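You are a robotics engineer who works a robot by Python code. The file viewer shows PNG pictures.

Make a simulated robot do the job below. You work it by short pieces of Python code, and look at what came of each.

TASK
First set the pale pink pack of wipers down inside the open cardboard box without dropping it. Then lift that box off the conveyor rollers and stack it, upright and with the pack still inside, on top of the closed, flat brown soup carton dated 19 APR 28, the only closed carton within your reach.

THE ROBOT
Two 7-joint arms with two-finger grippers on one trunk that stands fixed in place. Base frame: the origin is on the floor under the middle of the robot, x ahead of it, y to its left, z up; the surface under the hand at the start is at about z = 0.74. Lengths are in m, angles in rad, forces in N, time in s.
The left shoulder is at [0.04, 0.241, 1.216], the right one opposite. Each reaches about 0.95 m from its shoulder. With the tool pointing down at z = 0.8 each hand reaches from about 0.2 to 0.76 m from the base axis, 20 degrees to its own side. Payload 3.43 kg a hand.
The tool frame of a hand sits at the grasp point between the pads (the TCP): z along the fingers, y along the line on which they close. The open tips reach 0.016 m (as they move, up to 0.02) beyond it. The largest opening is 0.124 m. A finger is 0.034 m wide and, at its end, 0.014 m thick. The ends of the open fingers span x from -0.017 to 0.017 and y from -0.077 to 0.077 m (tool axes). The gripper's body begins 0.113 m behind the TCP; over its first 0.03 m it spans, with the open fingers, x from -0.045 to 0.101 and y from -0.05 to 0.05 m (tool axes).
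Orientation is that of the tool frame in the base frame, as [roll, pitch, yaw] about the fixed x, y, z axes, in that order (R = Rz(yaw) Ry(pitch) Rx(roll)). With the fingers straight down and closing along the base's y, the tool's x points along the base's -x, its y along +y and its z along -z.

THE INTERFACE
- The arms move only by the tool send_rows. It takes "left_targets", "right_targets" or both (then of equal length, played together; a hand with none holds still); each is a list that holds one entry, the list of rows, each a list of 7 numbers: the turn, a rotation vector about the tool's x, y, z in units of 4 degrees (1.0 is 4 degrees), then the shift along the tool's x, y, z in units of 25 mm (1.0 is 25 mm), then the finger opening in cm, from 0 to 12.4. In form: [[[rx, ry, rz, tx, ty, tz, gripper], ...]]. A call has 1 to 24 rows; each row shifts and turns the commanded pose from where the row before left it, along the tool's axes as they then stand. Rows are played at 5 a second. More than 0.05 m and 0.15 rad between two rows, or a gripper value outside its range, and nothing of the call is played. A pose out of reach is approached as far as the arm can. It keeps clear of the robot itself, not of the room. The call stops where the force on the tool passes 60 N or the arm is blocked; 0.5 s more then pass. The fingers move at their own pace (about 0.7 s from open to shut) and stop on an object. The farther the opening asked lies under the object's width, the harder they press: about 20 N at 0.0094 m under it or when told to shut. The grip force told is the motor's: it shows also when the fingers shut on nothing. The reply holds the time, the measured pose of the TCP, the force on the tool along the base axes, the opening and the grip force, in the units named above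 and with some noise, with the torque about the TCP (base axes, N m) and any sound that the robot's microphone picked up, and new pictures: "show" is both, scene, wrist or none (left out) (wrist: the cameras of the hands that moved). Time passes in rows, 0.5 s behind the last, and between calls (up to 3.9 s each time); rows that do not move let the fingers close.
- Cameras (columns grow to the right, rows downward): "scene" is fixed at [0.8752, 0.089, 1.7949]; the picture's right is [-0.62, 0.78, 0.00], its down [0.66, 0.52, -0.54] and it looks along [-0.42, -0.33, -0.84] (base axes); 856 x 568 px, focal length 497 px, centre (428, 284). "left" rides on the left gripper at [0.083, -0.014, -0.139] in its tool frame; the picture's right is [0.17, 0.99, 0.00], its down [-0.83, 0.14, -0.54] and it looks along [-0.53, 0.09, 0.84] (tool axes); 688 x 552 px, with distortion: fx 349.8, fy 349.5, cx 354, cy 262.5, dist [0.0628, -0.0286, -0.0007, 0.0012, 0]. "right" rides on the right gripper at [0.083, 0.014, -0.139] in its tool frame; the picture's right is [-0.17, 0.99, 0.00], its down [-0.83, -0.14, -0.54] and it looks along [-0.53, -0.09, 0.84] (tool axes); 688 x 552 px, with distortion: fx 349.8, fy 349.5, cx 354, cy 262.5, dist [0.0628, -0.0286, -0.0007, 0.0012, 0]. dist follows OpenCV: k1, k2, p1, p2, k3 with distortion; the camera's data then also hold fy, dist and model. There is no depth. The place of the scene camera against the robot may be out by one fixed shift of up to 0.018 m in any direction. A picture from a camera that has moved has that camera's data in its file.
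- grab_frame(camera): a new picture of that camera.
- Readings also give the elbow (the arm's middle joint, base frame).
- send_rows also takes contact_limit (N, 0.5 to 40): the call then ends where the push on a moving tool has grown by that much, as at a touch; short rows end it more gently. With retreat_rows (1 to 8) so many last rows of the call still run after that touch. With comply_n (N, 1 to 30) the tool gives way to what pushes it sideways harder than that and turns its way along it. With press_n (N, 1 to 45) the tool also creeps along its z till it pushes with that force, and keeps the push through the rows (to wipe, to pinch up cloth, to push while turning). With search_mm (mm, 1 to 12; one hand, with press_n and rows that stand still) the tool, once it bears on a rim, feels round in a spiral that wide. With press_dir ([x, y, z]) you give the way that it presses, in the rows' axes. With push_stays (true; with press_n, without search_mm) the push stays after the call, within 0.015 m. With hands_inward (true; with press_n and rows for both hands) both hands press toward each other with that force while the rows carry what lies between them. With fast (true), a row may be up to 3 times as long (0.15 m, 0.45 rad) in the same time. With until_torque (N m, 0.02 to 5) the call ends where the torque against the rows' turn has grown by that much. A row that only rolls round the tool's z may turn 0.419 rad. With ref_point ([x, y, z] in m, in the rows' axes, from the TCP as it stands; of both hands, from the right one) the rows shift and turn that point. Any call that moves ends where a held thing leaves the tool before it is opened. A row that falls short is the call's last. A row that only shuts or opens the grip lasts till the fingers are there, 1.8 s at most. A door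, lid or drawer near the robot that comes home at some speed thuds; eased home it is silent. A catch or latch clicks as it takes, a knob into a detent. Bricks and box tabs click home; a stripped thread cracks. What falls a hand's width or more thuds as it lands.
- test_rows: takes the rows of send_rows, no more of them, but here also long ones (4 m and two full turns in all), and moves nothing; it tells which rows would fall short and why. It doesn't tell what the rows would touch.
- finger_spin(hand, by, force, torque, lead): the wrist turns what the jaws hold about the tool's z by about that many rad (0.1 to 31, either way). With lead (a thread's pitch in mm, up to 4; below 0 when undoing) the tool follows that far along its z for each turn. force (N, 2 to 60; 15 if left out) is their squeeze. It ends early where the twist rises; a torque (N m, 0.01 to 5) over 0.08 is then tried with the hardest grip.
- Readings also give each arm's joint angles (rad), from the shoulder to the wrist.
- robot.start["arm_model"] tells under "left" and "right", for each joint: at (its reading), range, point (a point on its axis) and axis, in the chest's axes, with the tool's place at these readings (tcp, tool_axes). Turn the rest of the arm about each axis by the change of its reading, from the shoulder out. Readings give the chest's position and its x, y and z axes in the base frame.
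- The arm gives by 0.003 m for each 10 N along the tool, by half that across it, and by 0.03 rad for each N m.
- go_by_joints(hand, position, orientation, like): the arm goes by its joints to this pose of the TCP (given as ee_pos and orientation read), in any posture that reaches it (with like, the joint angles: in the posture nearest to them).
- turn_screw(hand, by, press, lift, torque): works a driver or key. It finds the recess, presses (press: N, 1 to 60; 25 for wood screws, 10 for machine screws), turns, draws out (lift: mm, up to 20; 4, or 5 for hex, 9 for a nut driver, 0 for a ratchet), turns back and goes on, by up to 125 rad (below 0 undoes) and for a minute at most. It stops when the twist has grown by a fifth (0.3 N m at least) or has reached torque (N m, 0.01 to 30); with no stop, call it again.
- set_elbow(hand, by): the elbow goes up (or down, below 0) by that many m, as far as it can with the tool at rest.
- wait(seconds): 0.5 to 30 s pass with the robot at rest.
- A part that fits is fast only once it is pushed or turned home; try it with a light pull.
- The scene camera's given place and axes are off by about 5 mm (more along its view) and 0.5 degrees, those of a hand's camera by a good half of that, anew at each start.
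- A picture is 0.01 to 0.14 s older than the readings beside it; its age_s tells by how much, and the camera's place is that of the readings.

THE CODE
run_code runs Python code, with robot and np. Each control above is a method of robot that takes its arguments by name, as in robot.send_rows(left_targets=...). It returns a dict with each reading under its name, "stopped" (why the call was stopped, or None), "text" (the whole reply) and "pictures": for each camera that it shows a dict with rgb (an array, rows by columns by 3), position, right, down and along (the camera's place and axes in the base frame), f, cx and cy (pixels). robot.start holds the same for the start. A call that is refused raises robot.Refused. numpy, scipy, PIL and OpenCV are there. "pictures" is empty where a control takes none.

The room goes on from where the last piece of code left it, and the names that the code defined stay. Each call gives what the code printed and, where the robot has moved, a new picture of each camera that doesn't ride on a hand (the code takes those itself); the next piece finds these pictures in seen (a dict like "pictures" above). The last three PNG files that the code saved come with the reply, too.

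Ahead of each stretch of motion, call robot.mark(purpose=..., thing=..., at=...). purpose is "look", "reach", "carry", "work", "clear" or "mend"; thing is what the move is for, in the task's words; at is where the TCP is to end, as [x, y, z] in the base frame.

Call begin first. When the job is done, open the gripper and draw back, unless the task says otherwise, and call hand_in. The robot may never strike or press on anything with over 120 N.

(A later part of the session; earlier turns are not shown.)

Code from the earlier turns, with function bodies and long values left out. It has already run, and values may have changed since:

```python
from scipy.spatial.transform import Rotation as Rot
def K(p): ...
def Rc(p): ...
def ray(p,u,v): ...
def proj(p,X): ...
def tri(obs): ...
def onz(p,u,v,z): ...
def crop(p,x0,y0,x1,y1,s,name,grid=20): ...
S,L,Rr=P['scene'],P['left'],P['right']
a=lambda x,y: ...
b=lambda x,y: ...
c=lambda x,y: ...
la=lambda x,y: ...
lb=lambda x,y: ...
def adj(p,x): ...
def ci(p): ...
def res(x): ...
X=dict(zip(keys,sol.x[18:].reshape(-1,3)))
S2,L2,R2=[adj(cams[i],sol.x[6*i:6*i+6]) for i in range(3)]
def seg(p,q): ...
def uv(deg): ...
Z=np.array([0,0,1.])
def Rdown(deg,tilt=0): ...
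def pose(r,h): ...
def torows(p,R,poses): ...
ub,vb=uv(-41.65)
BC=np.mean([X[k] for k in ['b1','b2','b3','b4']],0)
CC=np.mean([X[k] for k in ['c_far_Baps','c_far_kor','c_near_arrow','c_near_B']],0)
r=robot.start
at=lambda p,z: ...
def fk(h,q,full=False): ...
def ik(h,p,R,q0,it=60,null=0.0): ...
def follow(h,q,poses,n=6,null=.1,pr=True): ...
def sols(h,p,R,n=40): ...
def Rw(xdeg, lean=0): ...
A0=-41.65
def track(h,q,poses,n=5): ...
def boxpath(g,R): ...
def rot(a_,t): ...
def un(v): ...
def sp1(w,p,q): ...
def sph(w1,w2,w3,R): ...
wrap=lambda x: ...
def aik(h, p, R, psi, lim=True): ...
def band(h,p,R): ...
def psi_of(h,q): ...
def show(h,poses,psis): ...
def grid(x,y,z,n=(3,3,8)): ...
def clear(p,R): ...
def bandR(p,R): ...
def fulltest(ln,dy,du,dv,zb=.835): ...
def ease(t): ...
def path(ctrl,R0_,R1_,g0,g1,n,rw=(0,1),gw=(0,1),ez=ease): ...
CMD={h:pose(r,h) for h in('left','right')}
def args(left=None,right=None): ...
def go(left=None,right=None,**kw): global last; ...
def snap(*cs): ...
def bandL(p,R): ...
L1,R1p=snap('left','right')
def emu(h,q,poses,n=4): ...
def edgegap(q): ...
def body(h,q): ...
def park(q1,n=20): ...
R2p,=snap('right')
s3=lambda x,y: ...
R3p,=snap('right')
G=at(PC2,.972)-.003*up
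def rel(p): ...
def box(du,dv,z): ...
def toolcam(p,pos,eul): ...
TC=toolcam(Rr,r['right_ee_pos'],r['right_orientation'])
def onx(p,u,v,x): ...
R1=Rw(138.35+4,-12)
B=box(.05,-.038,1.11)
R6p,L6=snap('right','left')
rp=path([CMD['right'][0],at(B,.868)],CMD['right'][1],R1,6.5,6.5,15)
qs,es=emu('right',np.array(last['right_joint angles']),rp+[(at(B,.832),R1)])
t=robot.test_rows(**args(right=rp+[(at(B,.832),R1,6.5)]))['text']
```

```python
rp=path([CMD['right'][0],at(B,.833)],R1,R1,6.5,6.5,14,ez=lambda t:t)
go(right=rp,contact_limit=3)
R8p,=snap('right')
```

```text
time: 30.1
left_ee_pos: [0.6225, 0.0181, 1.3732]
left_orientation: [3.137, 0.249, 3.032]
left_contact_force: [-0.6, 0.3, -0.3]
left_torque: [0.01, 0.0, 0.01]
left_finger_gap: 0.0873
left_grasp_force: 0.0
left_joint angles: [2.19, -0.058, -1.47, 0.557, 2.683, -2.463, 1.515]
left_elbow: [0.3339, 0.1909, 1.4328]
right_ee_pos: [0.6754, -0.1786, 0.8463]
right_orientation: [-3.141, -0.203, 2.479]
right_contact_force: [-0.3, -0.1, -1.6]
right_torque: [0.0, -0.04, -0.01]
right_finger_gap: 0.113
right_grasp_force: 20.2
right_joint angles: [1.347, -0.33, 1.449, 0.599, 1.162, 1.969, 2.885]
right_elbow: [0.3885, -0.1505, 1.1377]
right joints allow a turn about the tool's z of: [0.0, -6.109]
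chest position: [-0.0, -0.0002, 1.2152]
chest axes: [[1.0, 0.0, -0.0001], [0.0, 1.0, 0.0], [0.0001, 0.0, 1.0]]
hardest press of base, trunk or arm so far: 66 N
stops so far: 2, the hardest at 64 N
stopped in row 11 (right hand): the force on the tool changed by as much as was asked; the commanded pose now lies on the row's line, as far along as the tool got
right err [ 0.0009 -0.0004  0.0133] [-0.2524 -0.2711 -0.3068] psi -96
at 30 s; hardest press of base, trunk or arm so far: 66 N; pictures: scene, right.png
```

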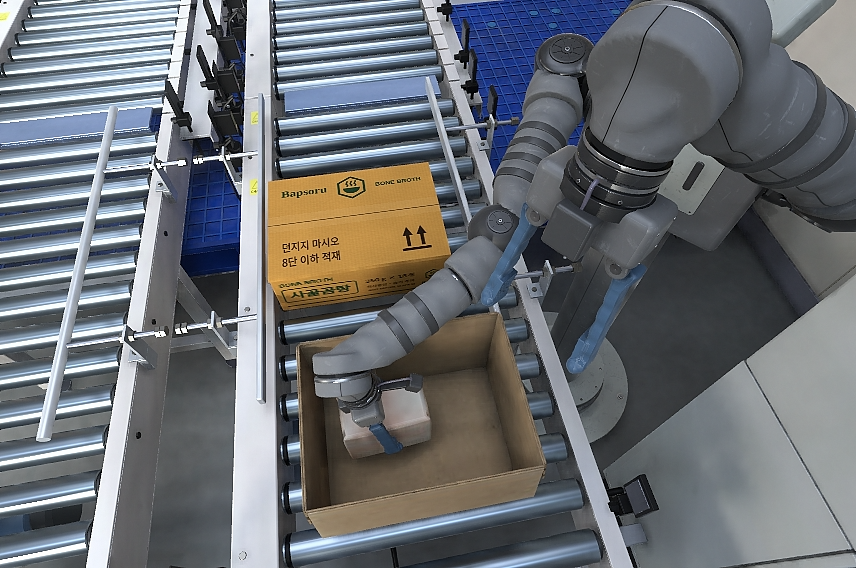

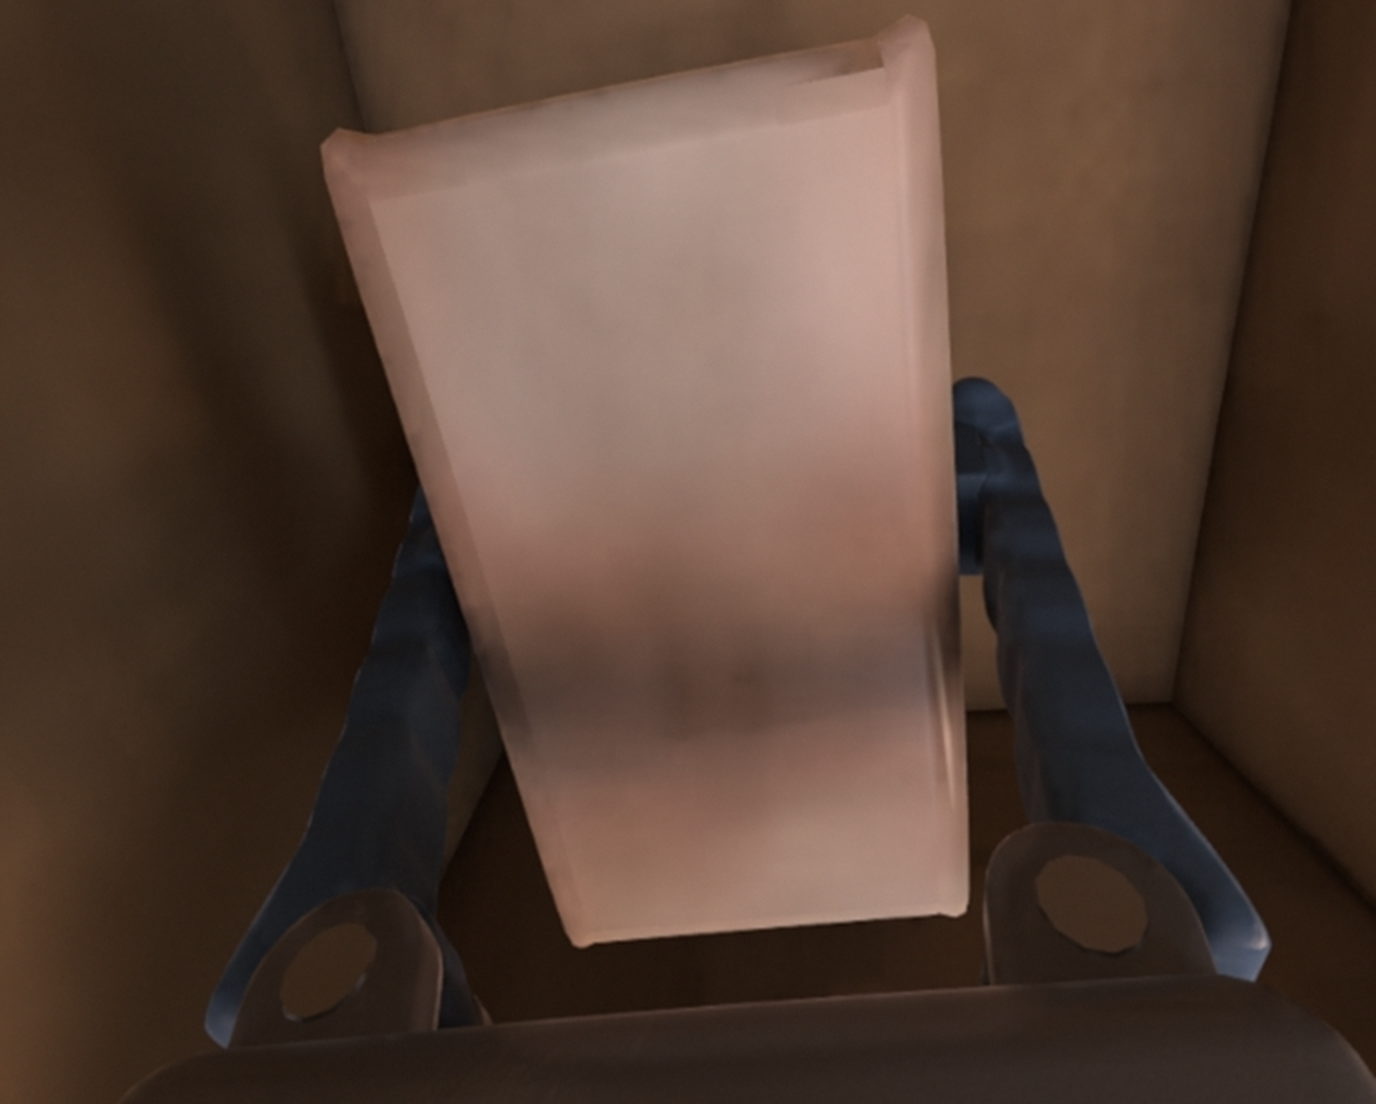

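```python
p0=at(B,.8463);CMD['right']=(p0,R1)
RR=Rw(A0+180,-33);PRE=box(.02,-.143,1.03)
robot.mark(purpose='clear',thing='pale pink pack of wipers',at=[float(x) for x in at(B,.96)])
go(right=[(p0-.0006*Z,R1,12.4),(p0-.0006*Z,R1,12.4)])
CMD['right']=pose(last,'right');p0=CMD['right'][0]
rp=path([p0,at(p0,.96),at(p0,1.05),at(PRE,1.045),PRE],CMD['right'][1],RR,12.4,5.5,20,rw=(.42,.98),gw=(.42,.65))
qs,es=emu('right',np.array(last['right_joint angles']),rp+[(at(PRE,.935),RR)])
for (p,_,g),q,e in zip(rp+[(at(PRE,.935),RR,0)],qs,es): print(np.round(rel(p),3),round(g,1),np.round(q,2),round(e,4))
print(robot.test_rows(**args(right=rp))['text'])
```

```text
time: 31.0
left_ee_pos: [0.6223, 0.0181, 1.3732]
left_orientation: [3.137, 0.249, 3.032]
left_contact_force: [0.2, 0.6, -0.2]
left_torque: [-0.01, -0.04, 0.0]
left_finger_gap: 0.0873
left_grasp_force: 0.0
left_joint angles: [2.19, -0.058, -1.47, 0.557, 2.683, -2.463, 1.515]
left_elbow: [0.3339, 0.1909, 1.4328]
right_ee_pos: [0.6743, -0.1791, 0.8452]
right_orientation: [-3.141, -0.203, 2.479]
right_contact_force: [-0.4, 0.9, -0.2]
right_torque: [0.0, -0.02, 0.0]
right_finger_gap: 0.1239
right_grasp_force: 0.2
right_joint angles: [1.346, -0.328, 1.449, 0.593, 1.164, 1.967, 2.89]
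right_elbow: [0.3872, -0.1531, 1.1428]
right joints allow a turn about the tool's z of: [0.0, -6.109]
chest position: [-0.0001, -0.0002, 1.2152]
chest axes: [[1.0, 0.0, 0.0], [0.0, 1.0, 0.0], [0.0, 0.0, 1.0]]
hardest press of base, trunk or arm so far: 66 N
stops so far: 2, the hardest at 64 N
right err [-0.0002 -0.0009 -0.0005] [-0.2524 -0.2711 -0.3068] psi -96
[ 0.05  -0.039  0.847] 12.4 [ 1.35 -0.33  1.45  0.6   1.16  1.97  2.88] 0.0
[ 0.05  -0.039  0.854] 12.4 [ 1.36 -0.34  1.45  0.62  1.15  1.99  2.87] 0.0
[ 0.05  -0.039  0.863] 12.4 [ 1.37 -0.35  1.45  0.64  1.13  2.01  2.85] 0.0
[ 0.05  -0.039  0.876] 12.4 [ 1.39 -0.36  1.45  0.66  1.11  2.04  2.82] 0.0
[ 0.05  -0.039  0.892] 12.4 [ 1.41 -0.37  1.44  0.69  1.08  2.08  2.79] 0.0
[ 0.05  -0.039  0.91 ] 12.4 [ 1.38 -0.37  1.29  0.71  1.14  2.2   2.72] 0.0001
[ 0.05  -0.039  0.93 ] 12.4 [ 1.38 -0.37  1.21  0.72  1.14  2.29  2.67] 0.0002
[ 0.05  -0.039  0.951] 12.4 [ 1.4  -0.37  1.16  0.74  1.11  2.38  2.61] 0.0001
[ 0.05  -0.039  0.973] 11.5 [ 1.43 -0.37  1.17  0.74  1.06  2.44  2.57] 0.0
[ 0.05  -0.039  0.995] 10.0 [ 1.47 -0.35  1.18  0.7   0.99  2.51  2.53] 0.0001
[ 0.05  -0.04   1.018] 8.5 [ 1.52 -0.32  1.21  0.64  0.92  2.59  2.5 ] 0.0001
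[ 0.047 -0.05   1.036] 7.0 [ 1.57 -0.32  1.28  0.65  0.77  2.7   2.39] 0.0002
[ 0.042 -0.068  1.046] 5.5 [ 1.61 -0.34  1.41  0.74  0.57  2.77  2.26] 0.0
[ 0.036 -0.087  1.048] 5.5 [ 1.65 -0.35  1.54  0.82  0.43  2.79  2.17] 0.0
[ 0.031 -0.104  1.047] 5.5 [ 1.68 -0.35  1.64  0.88  0.33  2.79  2.11] 0.0002
[ 0.027 -0.119  1.045] 5.5 [ 1.71 -0.35  1.73  0.92  0.25  2.79  2.08] 0.0001
[ 0.024 -0.131  1.042] 5.5 [ 1.73 -0.33  1.79  0.95  0.2   2.79  2.05] 0.0001
[ 0.021 -0.139  1.037] 5.5 [ 1.73 -0.32  1.83  0.97  0.16  2.79  2.03] 0.0
[ 0.02  -0.143  1.032] 5.5 [ 1.73 -0.32  1.85  0.97  0.15  2.79  2.03] 0.0
[ 0.02  -0.143  1.03 ] 5.5 [ 1.72 -0.31  1.85  0.97  0.15  2.79  2.03] 0.0
[ 0.02  -0.143  0.935] 0 [ 1.48 -0.32  1.63  0.94  0.47  2.73  2.08] 0.0
every row is in reach
at 31 s; hardest press of base, trunk or arm so far: 66 N; pictures: scene
```

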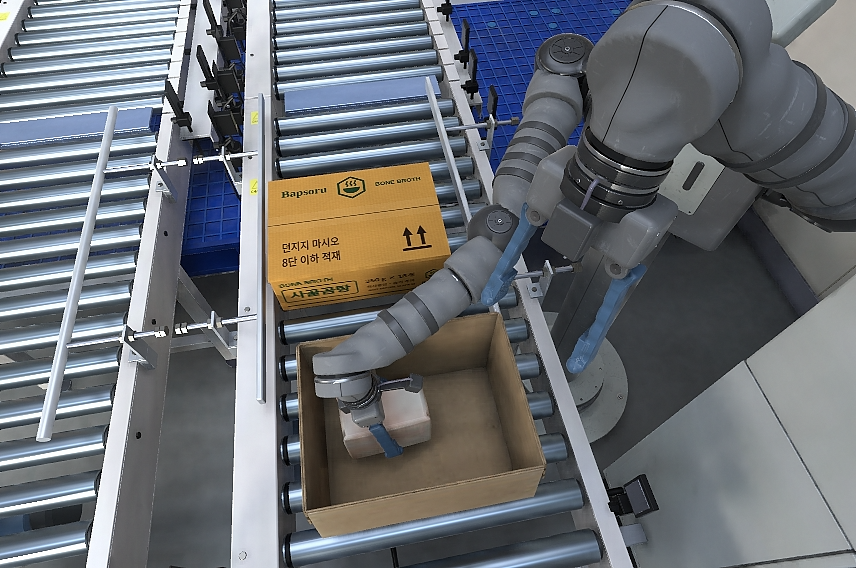

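```python
robot.mark(purpose='reach',thing='open cardboard box',at=[float(x) for x in at(PRE,.935)])
go(right=rp)
R9p,L9=snap('right','left')
```

```text
time: 35.4
left_ee_pos: [0.6224, 0.0181, 1.3732]
left_orientation: [3.137, 0.249, 3.032]
left_contact_force: [-0.3, -0.7, -0.6]
left_torque: [-0.01, 0.01, 0.03]
left_finger_gap: 0.0873
left_grasp_force: 0.1
left_joint angles: [2.19, -0.058, -1.47, 0.557, 2.683, -2.463, 1.515]
left_elbow: [0.3339, 0.1909, 1.4328]
right_ee_pos: [0.5832, -0.2372, 1.0305]
right_orientation: [3.139, -0.578, 2.42]
right_contact_force: [-0.2, -0.3, -0.4]
right_torque: [0.0, -0.04, 0.03]
right_finger_gap: 0.0547
right_grasp_force: 0.1
right_joint angles: [1.819, -0.271, 2.075, 0.96, 0.201, 2.522, 2.292]
right_elbow: [0.3924, -0.1711, 1.2898]
right joints allow a turn about the tool's z of: [1.047, -5.585]
chest position: [-0.0001, -0.0002, 1.2152]
chest axes: [[1.0, 0.0, 0.0], [0.0, 1.0, 0.0], [0.0, 0.0, 1.0]]
hardest press of base, trunk or arm so far: 66 N
stops so far: 2, the hardest at 64 N
right err [ 0.0009 -0.0005  0.0005] [0.1707 0.0051 0.2248] psi -62
at 35 s; hardest press of base, trunk or arm so far: 66 N; pictures: scene, right.png, left.png
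```

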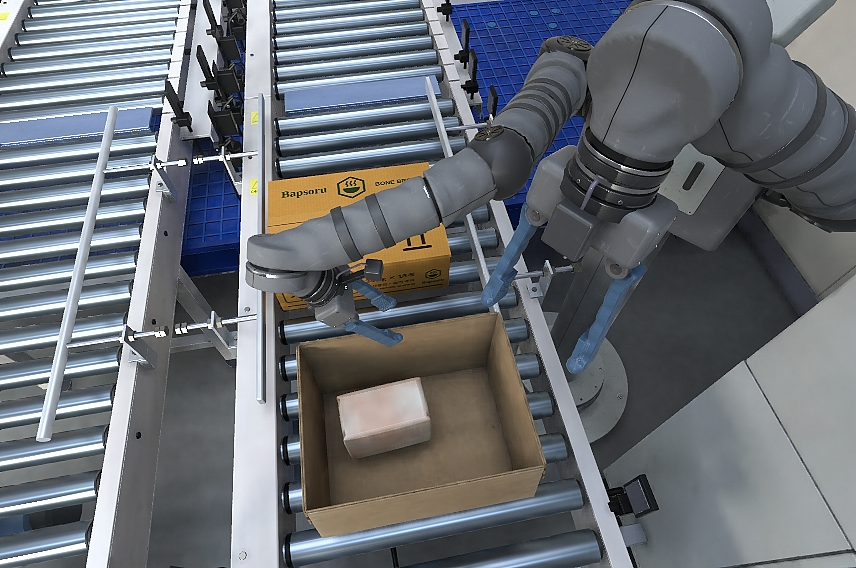

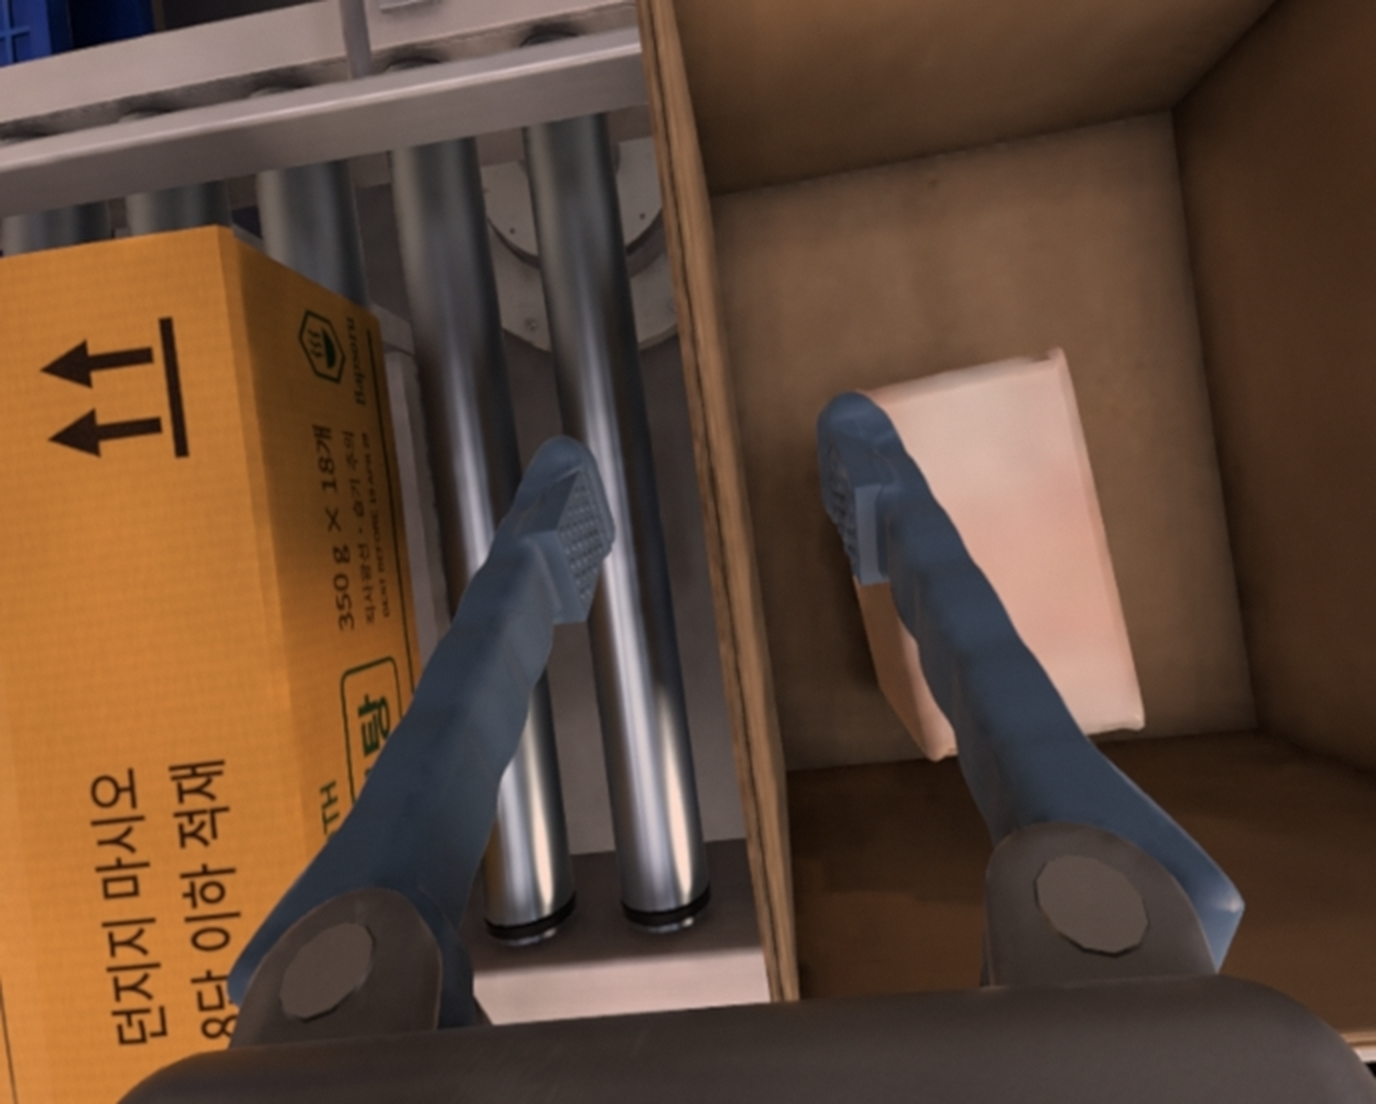

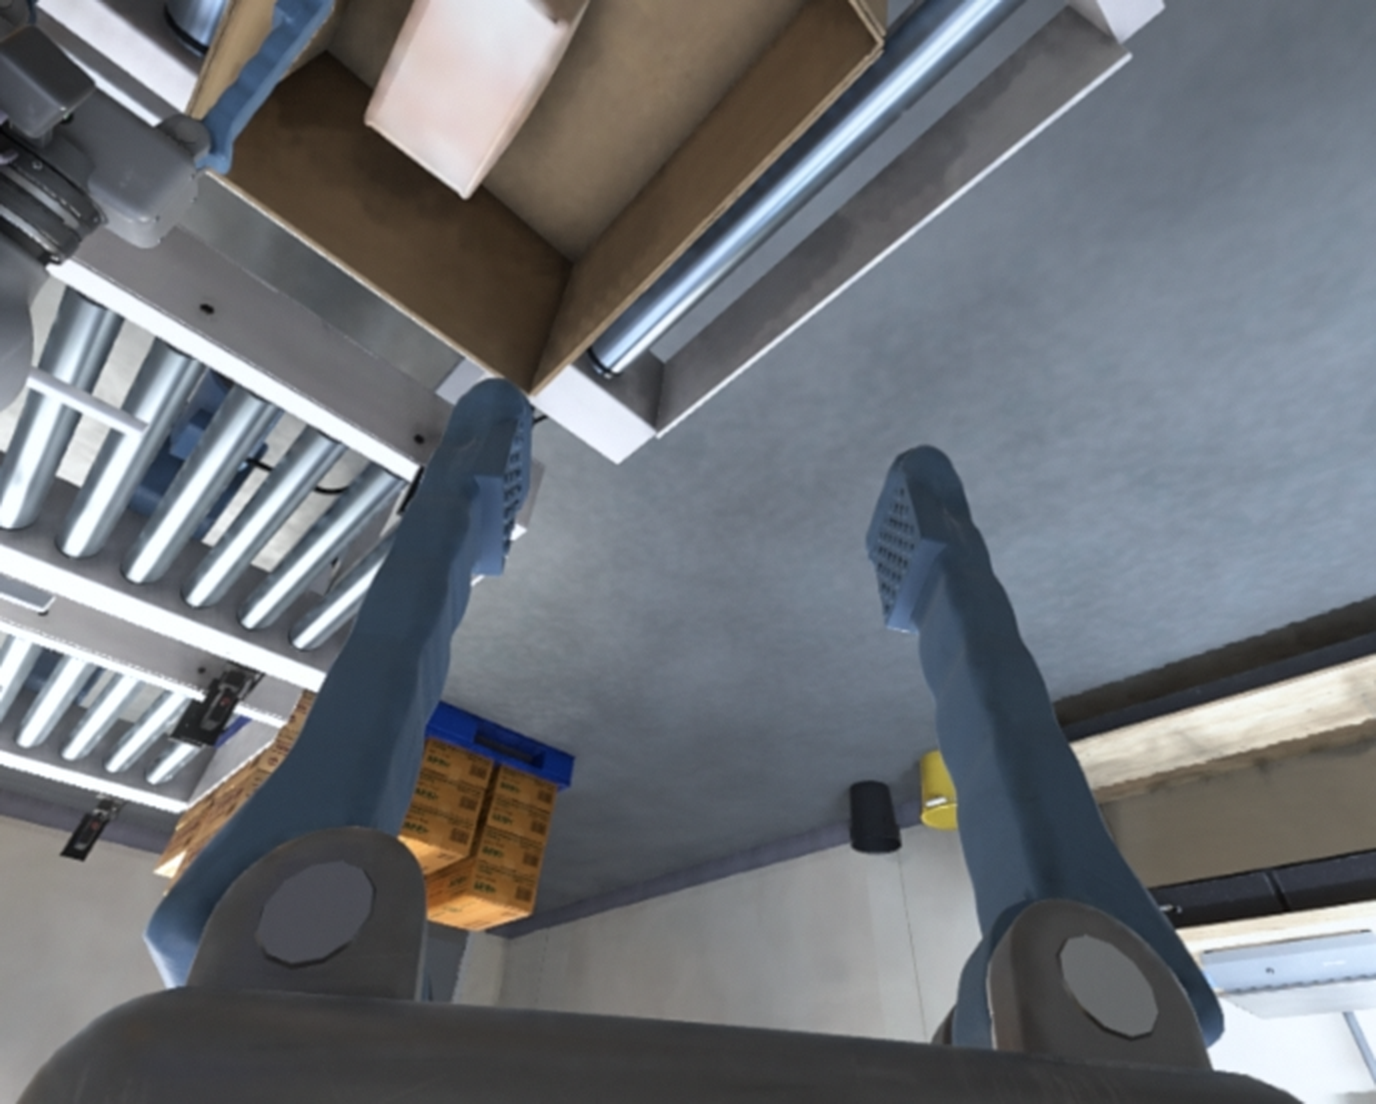

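```python
crop(R9p,290,0,430,260,5,'a.png',10)
print('cam',rel(R9p['position']))
for x,y in [(637,5),(651,5),(670,300),(697,300),(706,550),(736,550),(752,880),(772,880)]: print(rel(onz(R9p,x/2-.25,y/2-.25,.9845)))
for x,y in [(711,195),(787,770),(1172,112),(1255,730)]: print('floor',rel(onz(R9p,x/2-.25,y/2-.25,.751)))
def onu(p,u_,v_,du):
    o,d=ray(p,u_,v_);return rel(o+d*(du-(o-BC)@ub)/(d@ub))
print('flap -v',onu(L2,*la(350,122)[1:],-.182),rel(onz(L2,*la(350,122)[1:],.864)),onu(R1p,1157/2,660/2,.182),rel(onz(R1p,1157/2,660/2,.864)))
print('near flap',rel(tri([(L2,)+la(417,73)[1:],(L1,664/2,113/2)])[0]),rel(onz(L2,*la(417,73)[1:],.864)))
print('rail end',rel(tri([(L2,)+la(497,50)[1:],(L1,724/2,120/2)])[0]))
for z in (.8,.83,.86): print(z,rel(onz(R9p,200,38,z)),rel(onz(S2,469,230,z)),'far',rel(onz(S2,261,300,z)),rel(onz(R2p,125,392,z)))
print('carton',[rel(X[k]) for k in ['c_far_Baps','c_far_kor','c_near_arrow','c_near_B']],rel(onz(R9p,216/2,226/2,.875)),rel(CC))
```

```text
cam [ 0.027  -0.1281  1.1921]
[-0.1303 -0.1461  0.9845]
[-0.1295 -0.1421  0.9845]
[-0.0442 -0.1483  0.9845]
[-0.0428 -0.1404  0.9845]
[ 0.0311 -0.1479  0.9845]
[ 0.0323 -0.139   0.9845]
[ 0.1283 -0.1478  0.9845]
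[ 0.1289 -0.142   0.9845]
floor [-0.1842 -0.1366  0.751 ]
floor [ 0.1779 -0.1389  0.751 ]
floor [-0.1803  0.1338  0.751 ]
floor [0.1807 0.1298 0.751 ]
flap -v [-0.182  -0.1545  0.8708] [-0.1813 -0.1549  0.864 ] [ 0.182  -0.1564  0.8702] [ 0.1852 -0.1499  0.864 ]
near flap [-0.2074 -0.137   0.8927] [-0.2061 -0.1373  0.864 ]
rail end [-0.224  -0.1131  0.862 ]
0.8 [-0.257  -0.3021  0.8   ] [-0.2212 -0.4846  0.8   ] far [ 0.3004 -0.3687  0.8   ] [ 0.3069 -0.976   0.8   ]
0.83 [-0.2352 -0.2888  0.83  ] [-0.2137 -0.4612  0.83  ] far [ 0.292  -0.3489  0.83  ] [ 0.2788 -0.9381  0.83  ]
0.86 [-0.2135 -0.2754  0.86  ] [-0.2062 -0.4378  0.86  ] far [ 0.2837 -0.329   0.86  ] [ 0.2507 -0.9002  0.86  ]
carton [array([ 0.2628, -0.6735,  0.8739]), array([ 0.2655, -0.3658,  0.8742]), array([-0.1453, -0.3615,  0.8748]), array([-0.1484, -0.6686,  0.8748])] [-0.1495 -0.3674  0.875 ] [ 0.0587 -0.5173  0.8744]
at 35 s; hardest press of base, trunk or arm so far: 66 N; pictures: a.png
```

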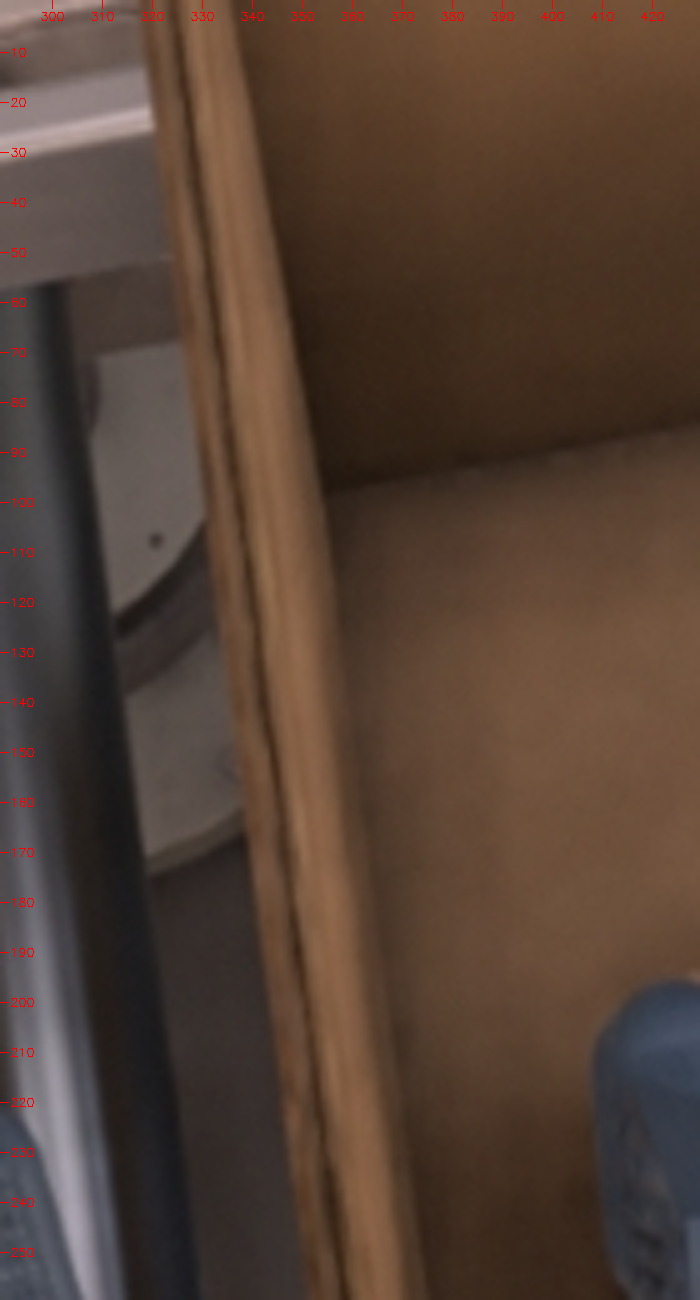

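```python
CMD['right']=pose(last,'right')
RR=Rw(180-41.9,-33);GB=box(.02,-.1445,.937)
END=GB+.057*ub-.517*vb
rp=path([CMD['right'][0],GB],CMD['right'][1],RR,5.5,5.5,9)
for roll in (0,5,12):
    R2_=Rot.from_rotvec(np.radians(roll)*ub).as_matrix()@RR
    fut=[(GB+.04*Z,R2_,0),(GB+.12*Z-.03*vb,R2_,0),(GB+.175*Z-.13*vb+.015*ub,R2_,0),(END+.175*Z,R2_,0),(END+.125*Z,R2_,0),(END+.23*Z,RR,0)]
    print(roll,robot.test_rows(**args(right=rp+fut))['text'])
    qs,es=emu('right',np.array(last['right_joint angles']),rp+fut)
    if roll==5: print(np.round(qs[8:],2),es.max())
go(right=rp,contact_limit=5)
R10,=snap('right')
```

```text
0 every row is in reach
5 every row is in reach
[[ 1.64 -0.28  1.99  0.95  0.46  2.37  2.37]
 [ 1.73 -0.29  2.03  1.04  0.43  2.39  2.28]
 [ 1.92 -0.27  2.11  1.14  0.19  2.48  2.17]
 [ 2.09 -0.16  2.14  1.27 -0.03  2.45  2.02]
 [ 2.22  0.52  1.95  1.12 -0.37  2.24  1.66]
 [ 2.13  0.53  1.98  1.16 -0.23  2.12  1.72]
 [ 2.27  0.47  1.9   1.08 -0.52  2.36  1.63]] 0.0001767797783543936
12 every row is in reach
time: 40.0
left_ee_pos: [0.6224, 0.0181, 1.3732]
left_orientation: [3.137, 0.249, 3.032]
left_contact_force: [-0.3, 0.8, 0.1]
left_torque: [0.0, -0.04, -0.03]
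left_finger_gap: 0.0873
left_grasp_force: 0.1
left_joint angles: [2.19, -0.058, -1.47, 0.557, 2.683, -2.463, 1.515]
left_elbow: [0.3339, 0.1909, 1.4328]
right_ee_pos: [0.5808, -0.2379, 0.9378]
right_orientation: [3.139, -0.578, 2.41]
right_contact_force: [0.1, -0.3, 0.0]
right_torque: [0.0, 0.0, -0.01]
right_finger_gap: 0.0547
right_grasp_force: 0.0
right_joint angles: [1.637, -0.283, 1.986, 0.951, 0.459, 2.37, 2.372]
right_elbow: [0.3999, -0.165, 1.2254]
right joints allow a turn about the tool's z of: [1.047, -5.76]
chest position: [-0.0001, -0.0002, 1.2152]
chest axes: [[1.0, 0.0, 0.0], [0.0, 1.0, 0.0], [0.0, 0.0, 1.0]]
hardest press of base, trunk or arm so far: 66 N
stops so far: 2, the hardest at 64 N
right err [-0.0005 -0.0001  0.0008] [ 0.1708  0.0039 -0.0982] psi -68
at 40 s; hardest press of base, trunk or arm so far: 66 N; pictures: scene, right.png
```

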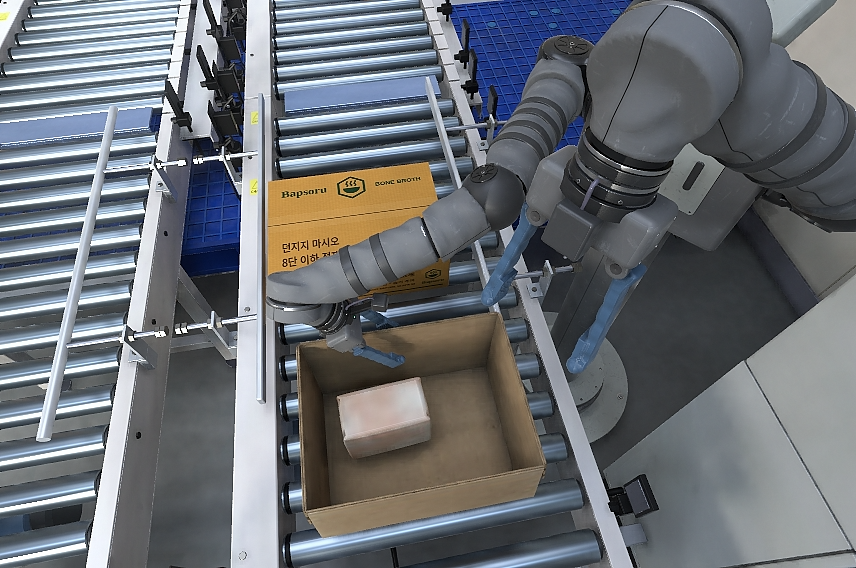

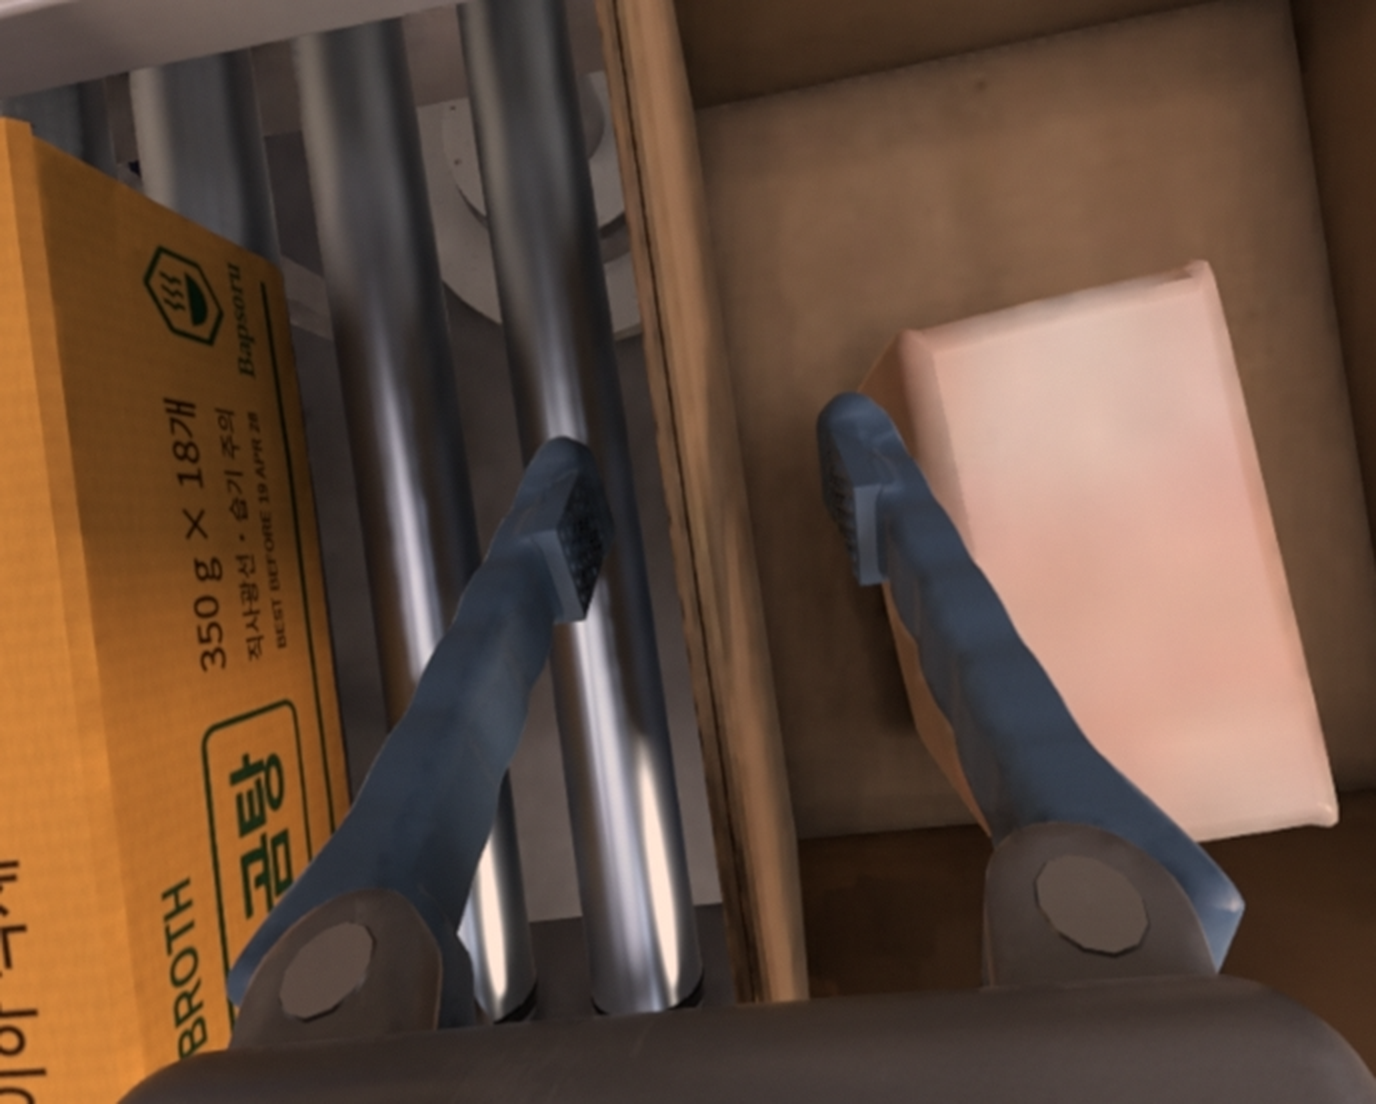

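```python
go(right=[CMD['right']+(0,)])
R11,=snap('right')
```

```text
time: 41.0
left_ee_pos: [0.6223, 0.018, 1.3732]
left_orientation: [3.137, 0.249, 3.032]
left_contact_force: [0.4, -0.3, -1.0]
left_mean force: [0.09, -0.02, -0.41]
left_torque: [-0.03, -0.02, 0.01]
left_finger_gap: 0.0873
left_grasp_force: 0.0
left_joint angles: [2.19, -0.058, -1.47, 0.557, 2.683, -2.463, 1.515]
left_elbow: [0.3339, 0.1909, 1.4328]
right_ee_pos: [0.5804, -0.2382, 0.9375]
right_orientation: [3.141, -0.576, 2.408]
right_contact_force: [-2.2, -0.2, 0.5]
right_mean force: [-0.72, -0.7, -0.02]
right_torque: [-0.03, 0.01, -0.03]
right_finger_gap: 0.0143
right_grasp_force: 19.9
right_joint angles: [1.635, -0.283, 1.986, 0.953, 0.461, 2.37, 2.374]
right_elbow: [0.3996, -0.1664, 1.2268]
right joints allow a turn about the tool's z of: [1.047, -5.76]
chest position: [-0.0001, -0.0003, 1.2152]
chest axes: [[1.0, -0.0001, 0.0], [0.0001, 1.0, 0.0001], [0.0, -0.0001, 1.0]]
hardest press of base, trunk or arm so far: 66 N
stops so far: 2, the hardest at 64 N
right err [-0.0009 -0.0004  0.0005] [ 0.0228 -0.0173 -0.1503] psi -68
at 41 s; hardest press of base, trunk or arm so far: 66 N; pictures: scene, right.png
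```

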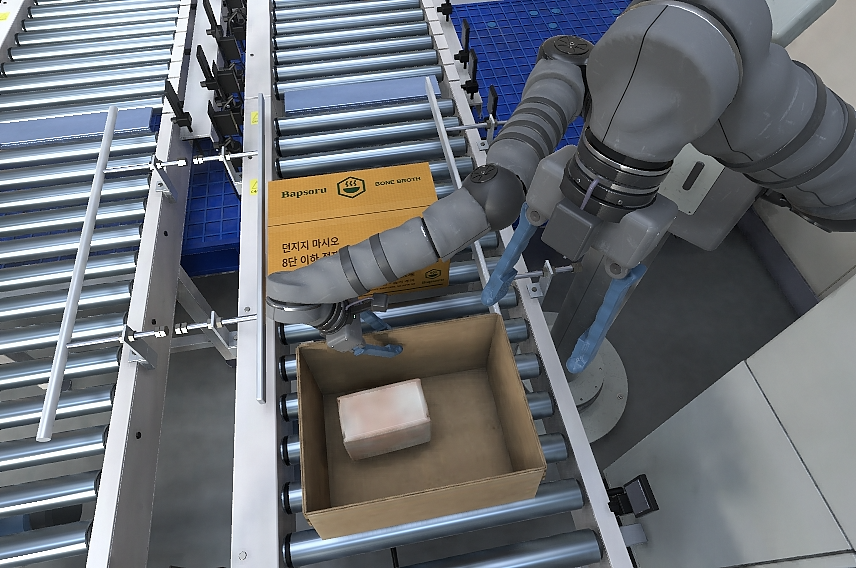

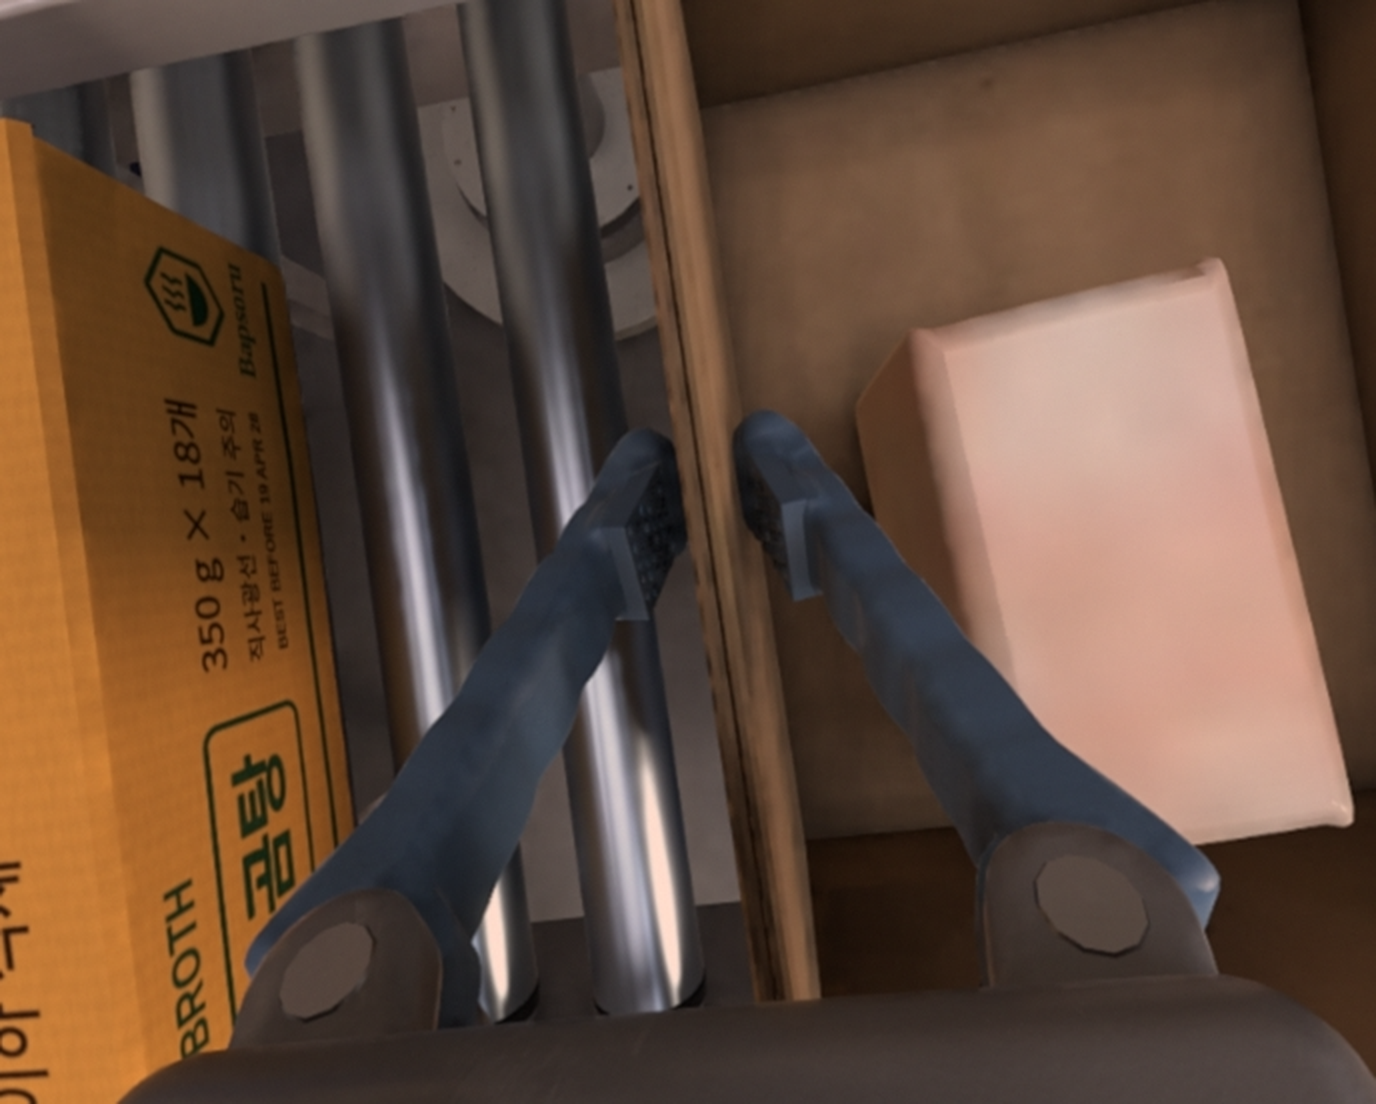

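```python
crop(R11,285,195,435,325,8,'a.png',10)
def onzt(p,u_,v_,z): return onz(p,u_,v_,z)
# rear edge half width from the open pictures
for hw in (.011,.012,.013): print(hw,onx(TC,492.5,236.5,hw),onx(TC,490,286.5,-hw),onx(TC,218.5,275.5,hw),onx(TC,238.5,318.5,-hw))
for hw in (.012,):
    print([onx(TC,x/2-.25,y/2-.25,s*hw) for x,y,s in [(783,503,1),(793,600,-1),(622,528,1),(648,618,-1)]])
```

```text
0.011 [ 0.011   0.0536 -0.0228] [-0.011   0.0529 -0.0249] [ 0.011  -0.0546 -0.0225] [-0.011  -0.0535 -0.0242]
0.012 [ 0.012   0.0531 -0.0245] [-0.012   0.0534 -0.0236] [ 0.012  -0.0536 -0.0242] [-0.012  -0.0542 -0.023 ]
0.013 [ 0.013   0.0525 -0.0261] [-0.013   0.0538 -0.0224] [ 0.013  -0.0527 -0.0258] [-0.013  -0.0549 -0.0217]
[array([ 0.012 ,  0.0156, -0.0246]), array([-0.012 ,  0.0151, -0.0244]), array([ 0.012 , -0.0159, -0.0253]), array([-0.012 , -0.016 , -0.0241])]
at 41 s; hardest press of base, trunk or arm so far: 66 N; pictures: a.png
```

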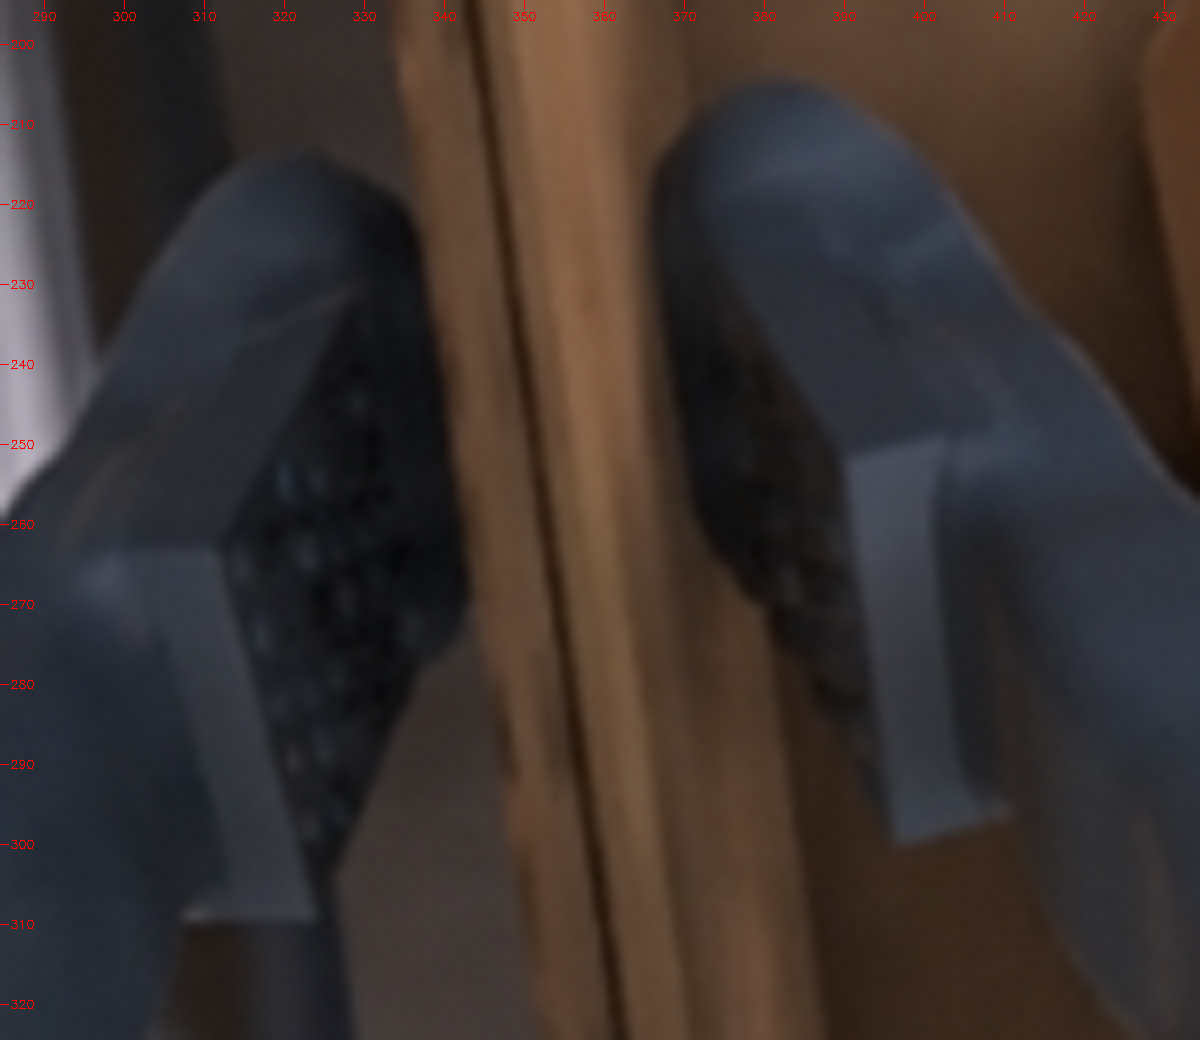

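```python
PIV=np.array([0,0,.012]);pg,Rg=CMD['right'];piv0=pg+Rg@PIV
def held(ax,shift,Rb=np.eye(3)):
    R=Rb@Rg@Rot.from_rotvec([np.radians(ax),0,0]).as_matrix();return (piv0+shift-R@PIV,R,0)
ts=np.linspace(0,1,11)[1:]
rp=[held(-14*ease(min(1,t/.75)),.03*Z*ease(np.clip((t-.15)/.85,0,1))) for t in ts]
robot.mark(purpose='carry',thing='open cardboard box with the pack inside',at=[float(x) for x in END+.133*Z])
go(right=rp)
R12,L12=snap('right','left')
```

```text
time: 43.5
left_ee_pos: [0.6226, 0.0181, 1.3731]
left_orientation: [3.137, 0.249, 3.032]
left_contact_force: [-0.9, 0.2, 0.1]
left_torque: [-0.01, 0.01, 0.06]
left_finger_gap: 0.0873
left_grasp_force: 0.0
left_joint angles: [2.19, -0.058, -1.47, 0.557, 2.683, -2.463, 1.515]
left_elbow: [0.3339, 0.1909, 1.4328]
right_ee_pos: [0.5787, -0.2399, 0.9668]
right_orientation: [2.902, -0.578, 2.409]
right_contact_force: [-0.1, 0.0, -5.9]
right_torque: [-0.48, 0.43, -0.01]
right_finger_gap: 0.0156
right_grasp_force: 19.9
right_joint angles: [1.728, -0.307, 2.018, 1.204, 0.604, 2.349, 2.251]
right_elbow: [0.3945, -0.155, 1.2604]
right joints allow a turn about the tool's z of: [1.047, -5.585]
chest position: [0.0001, -0.0002, 1.2152]
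chest axes: [[1.0, 0.0, -0.0002], [0.0, 1.0, 0.0], [0.0002, 0.0, 1.0]]
hardest press of base, trunk or arm so far: 66 N
stops so far: 2, the hardest at 64 N
right err [-0.0005 -0.      0.0001] [-0.0916  0.2396  0.0741] psi -66
at 44 s; hardest press of base, trunk or arm so far: 66 N; pictures: scene, right.png, left.png
```

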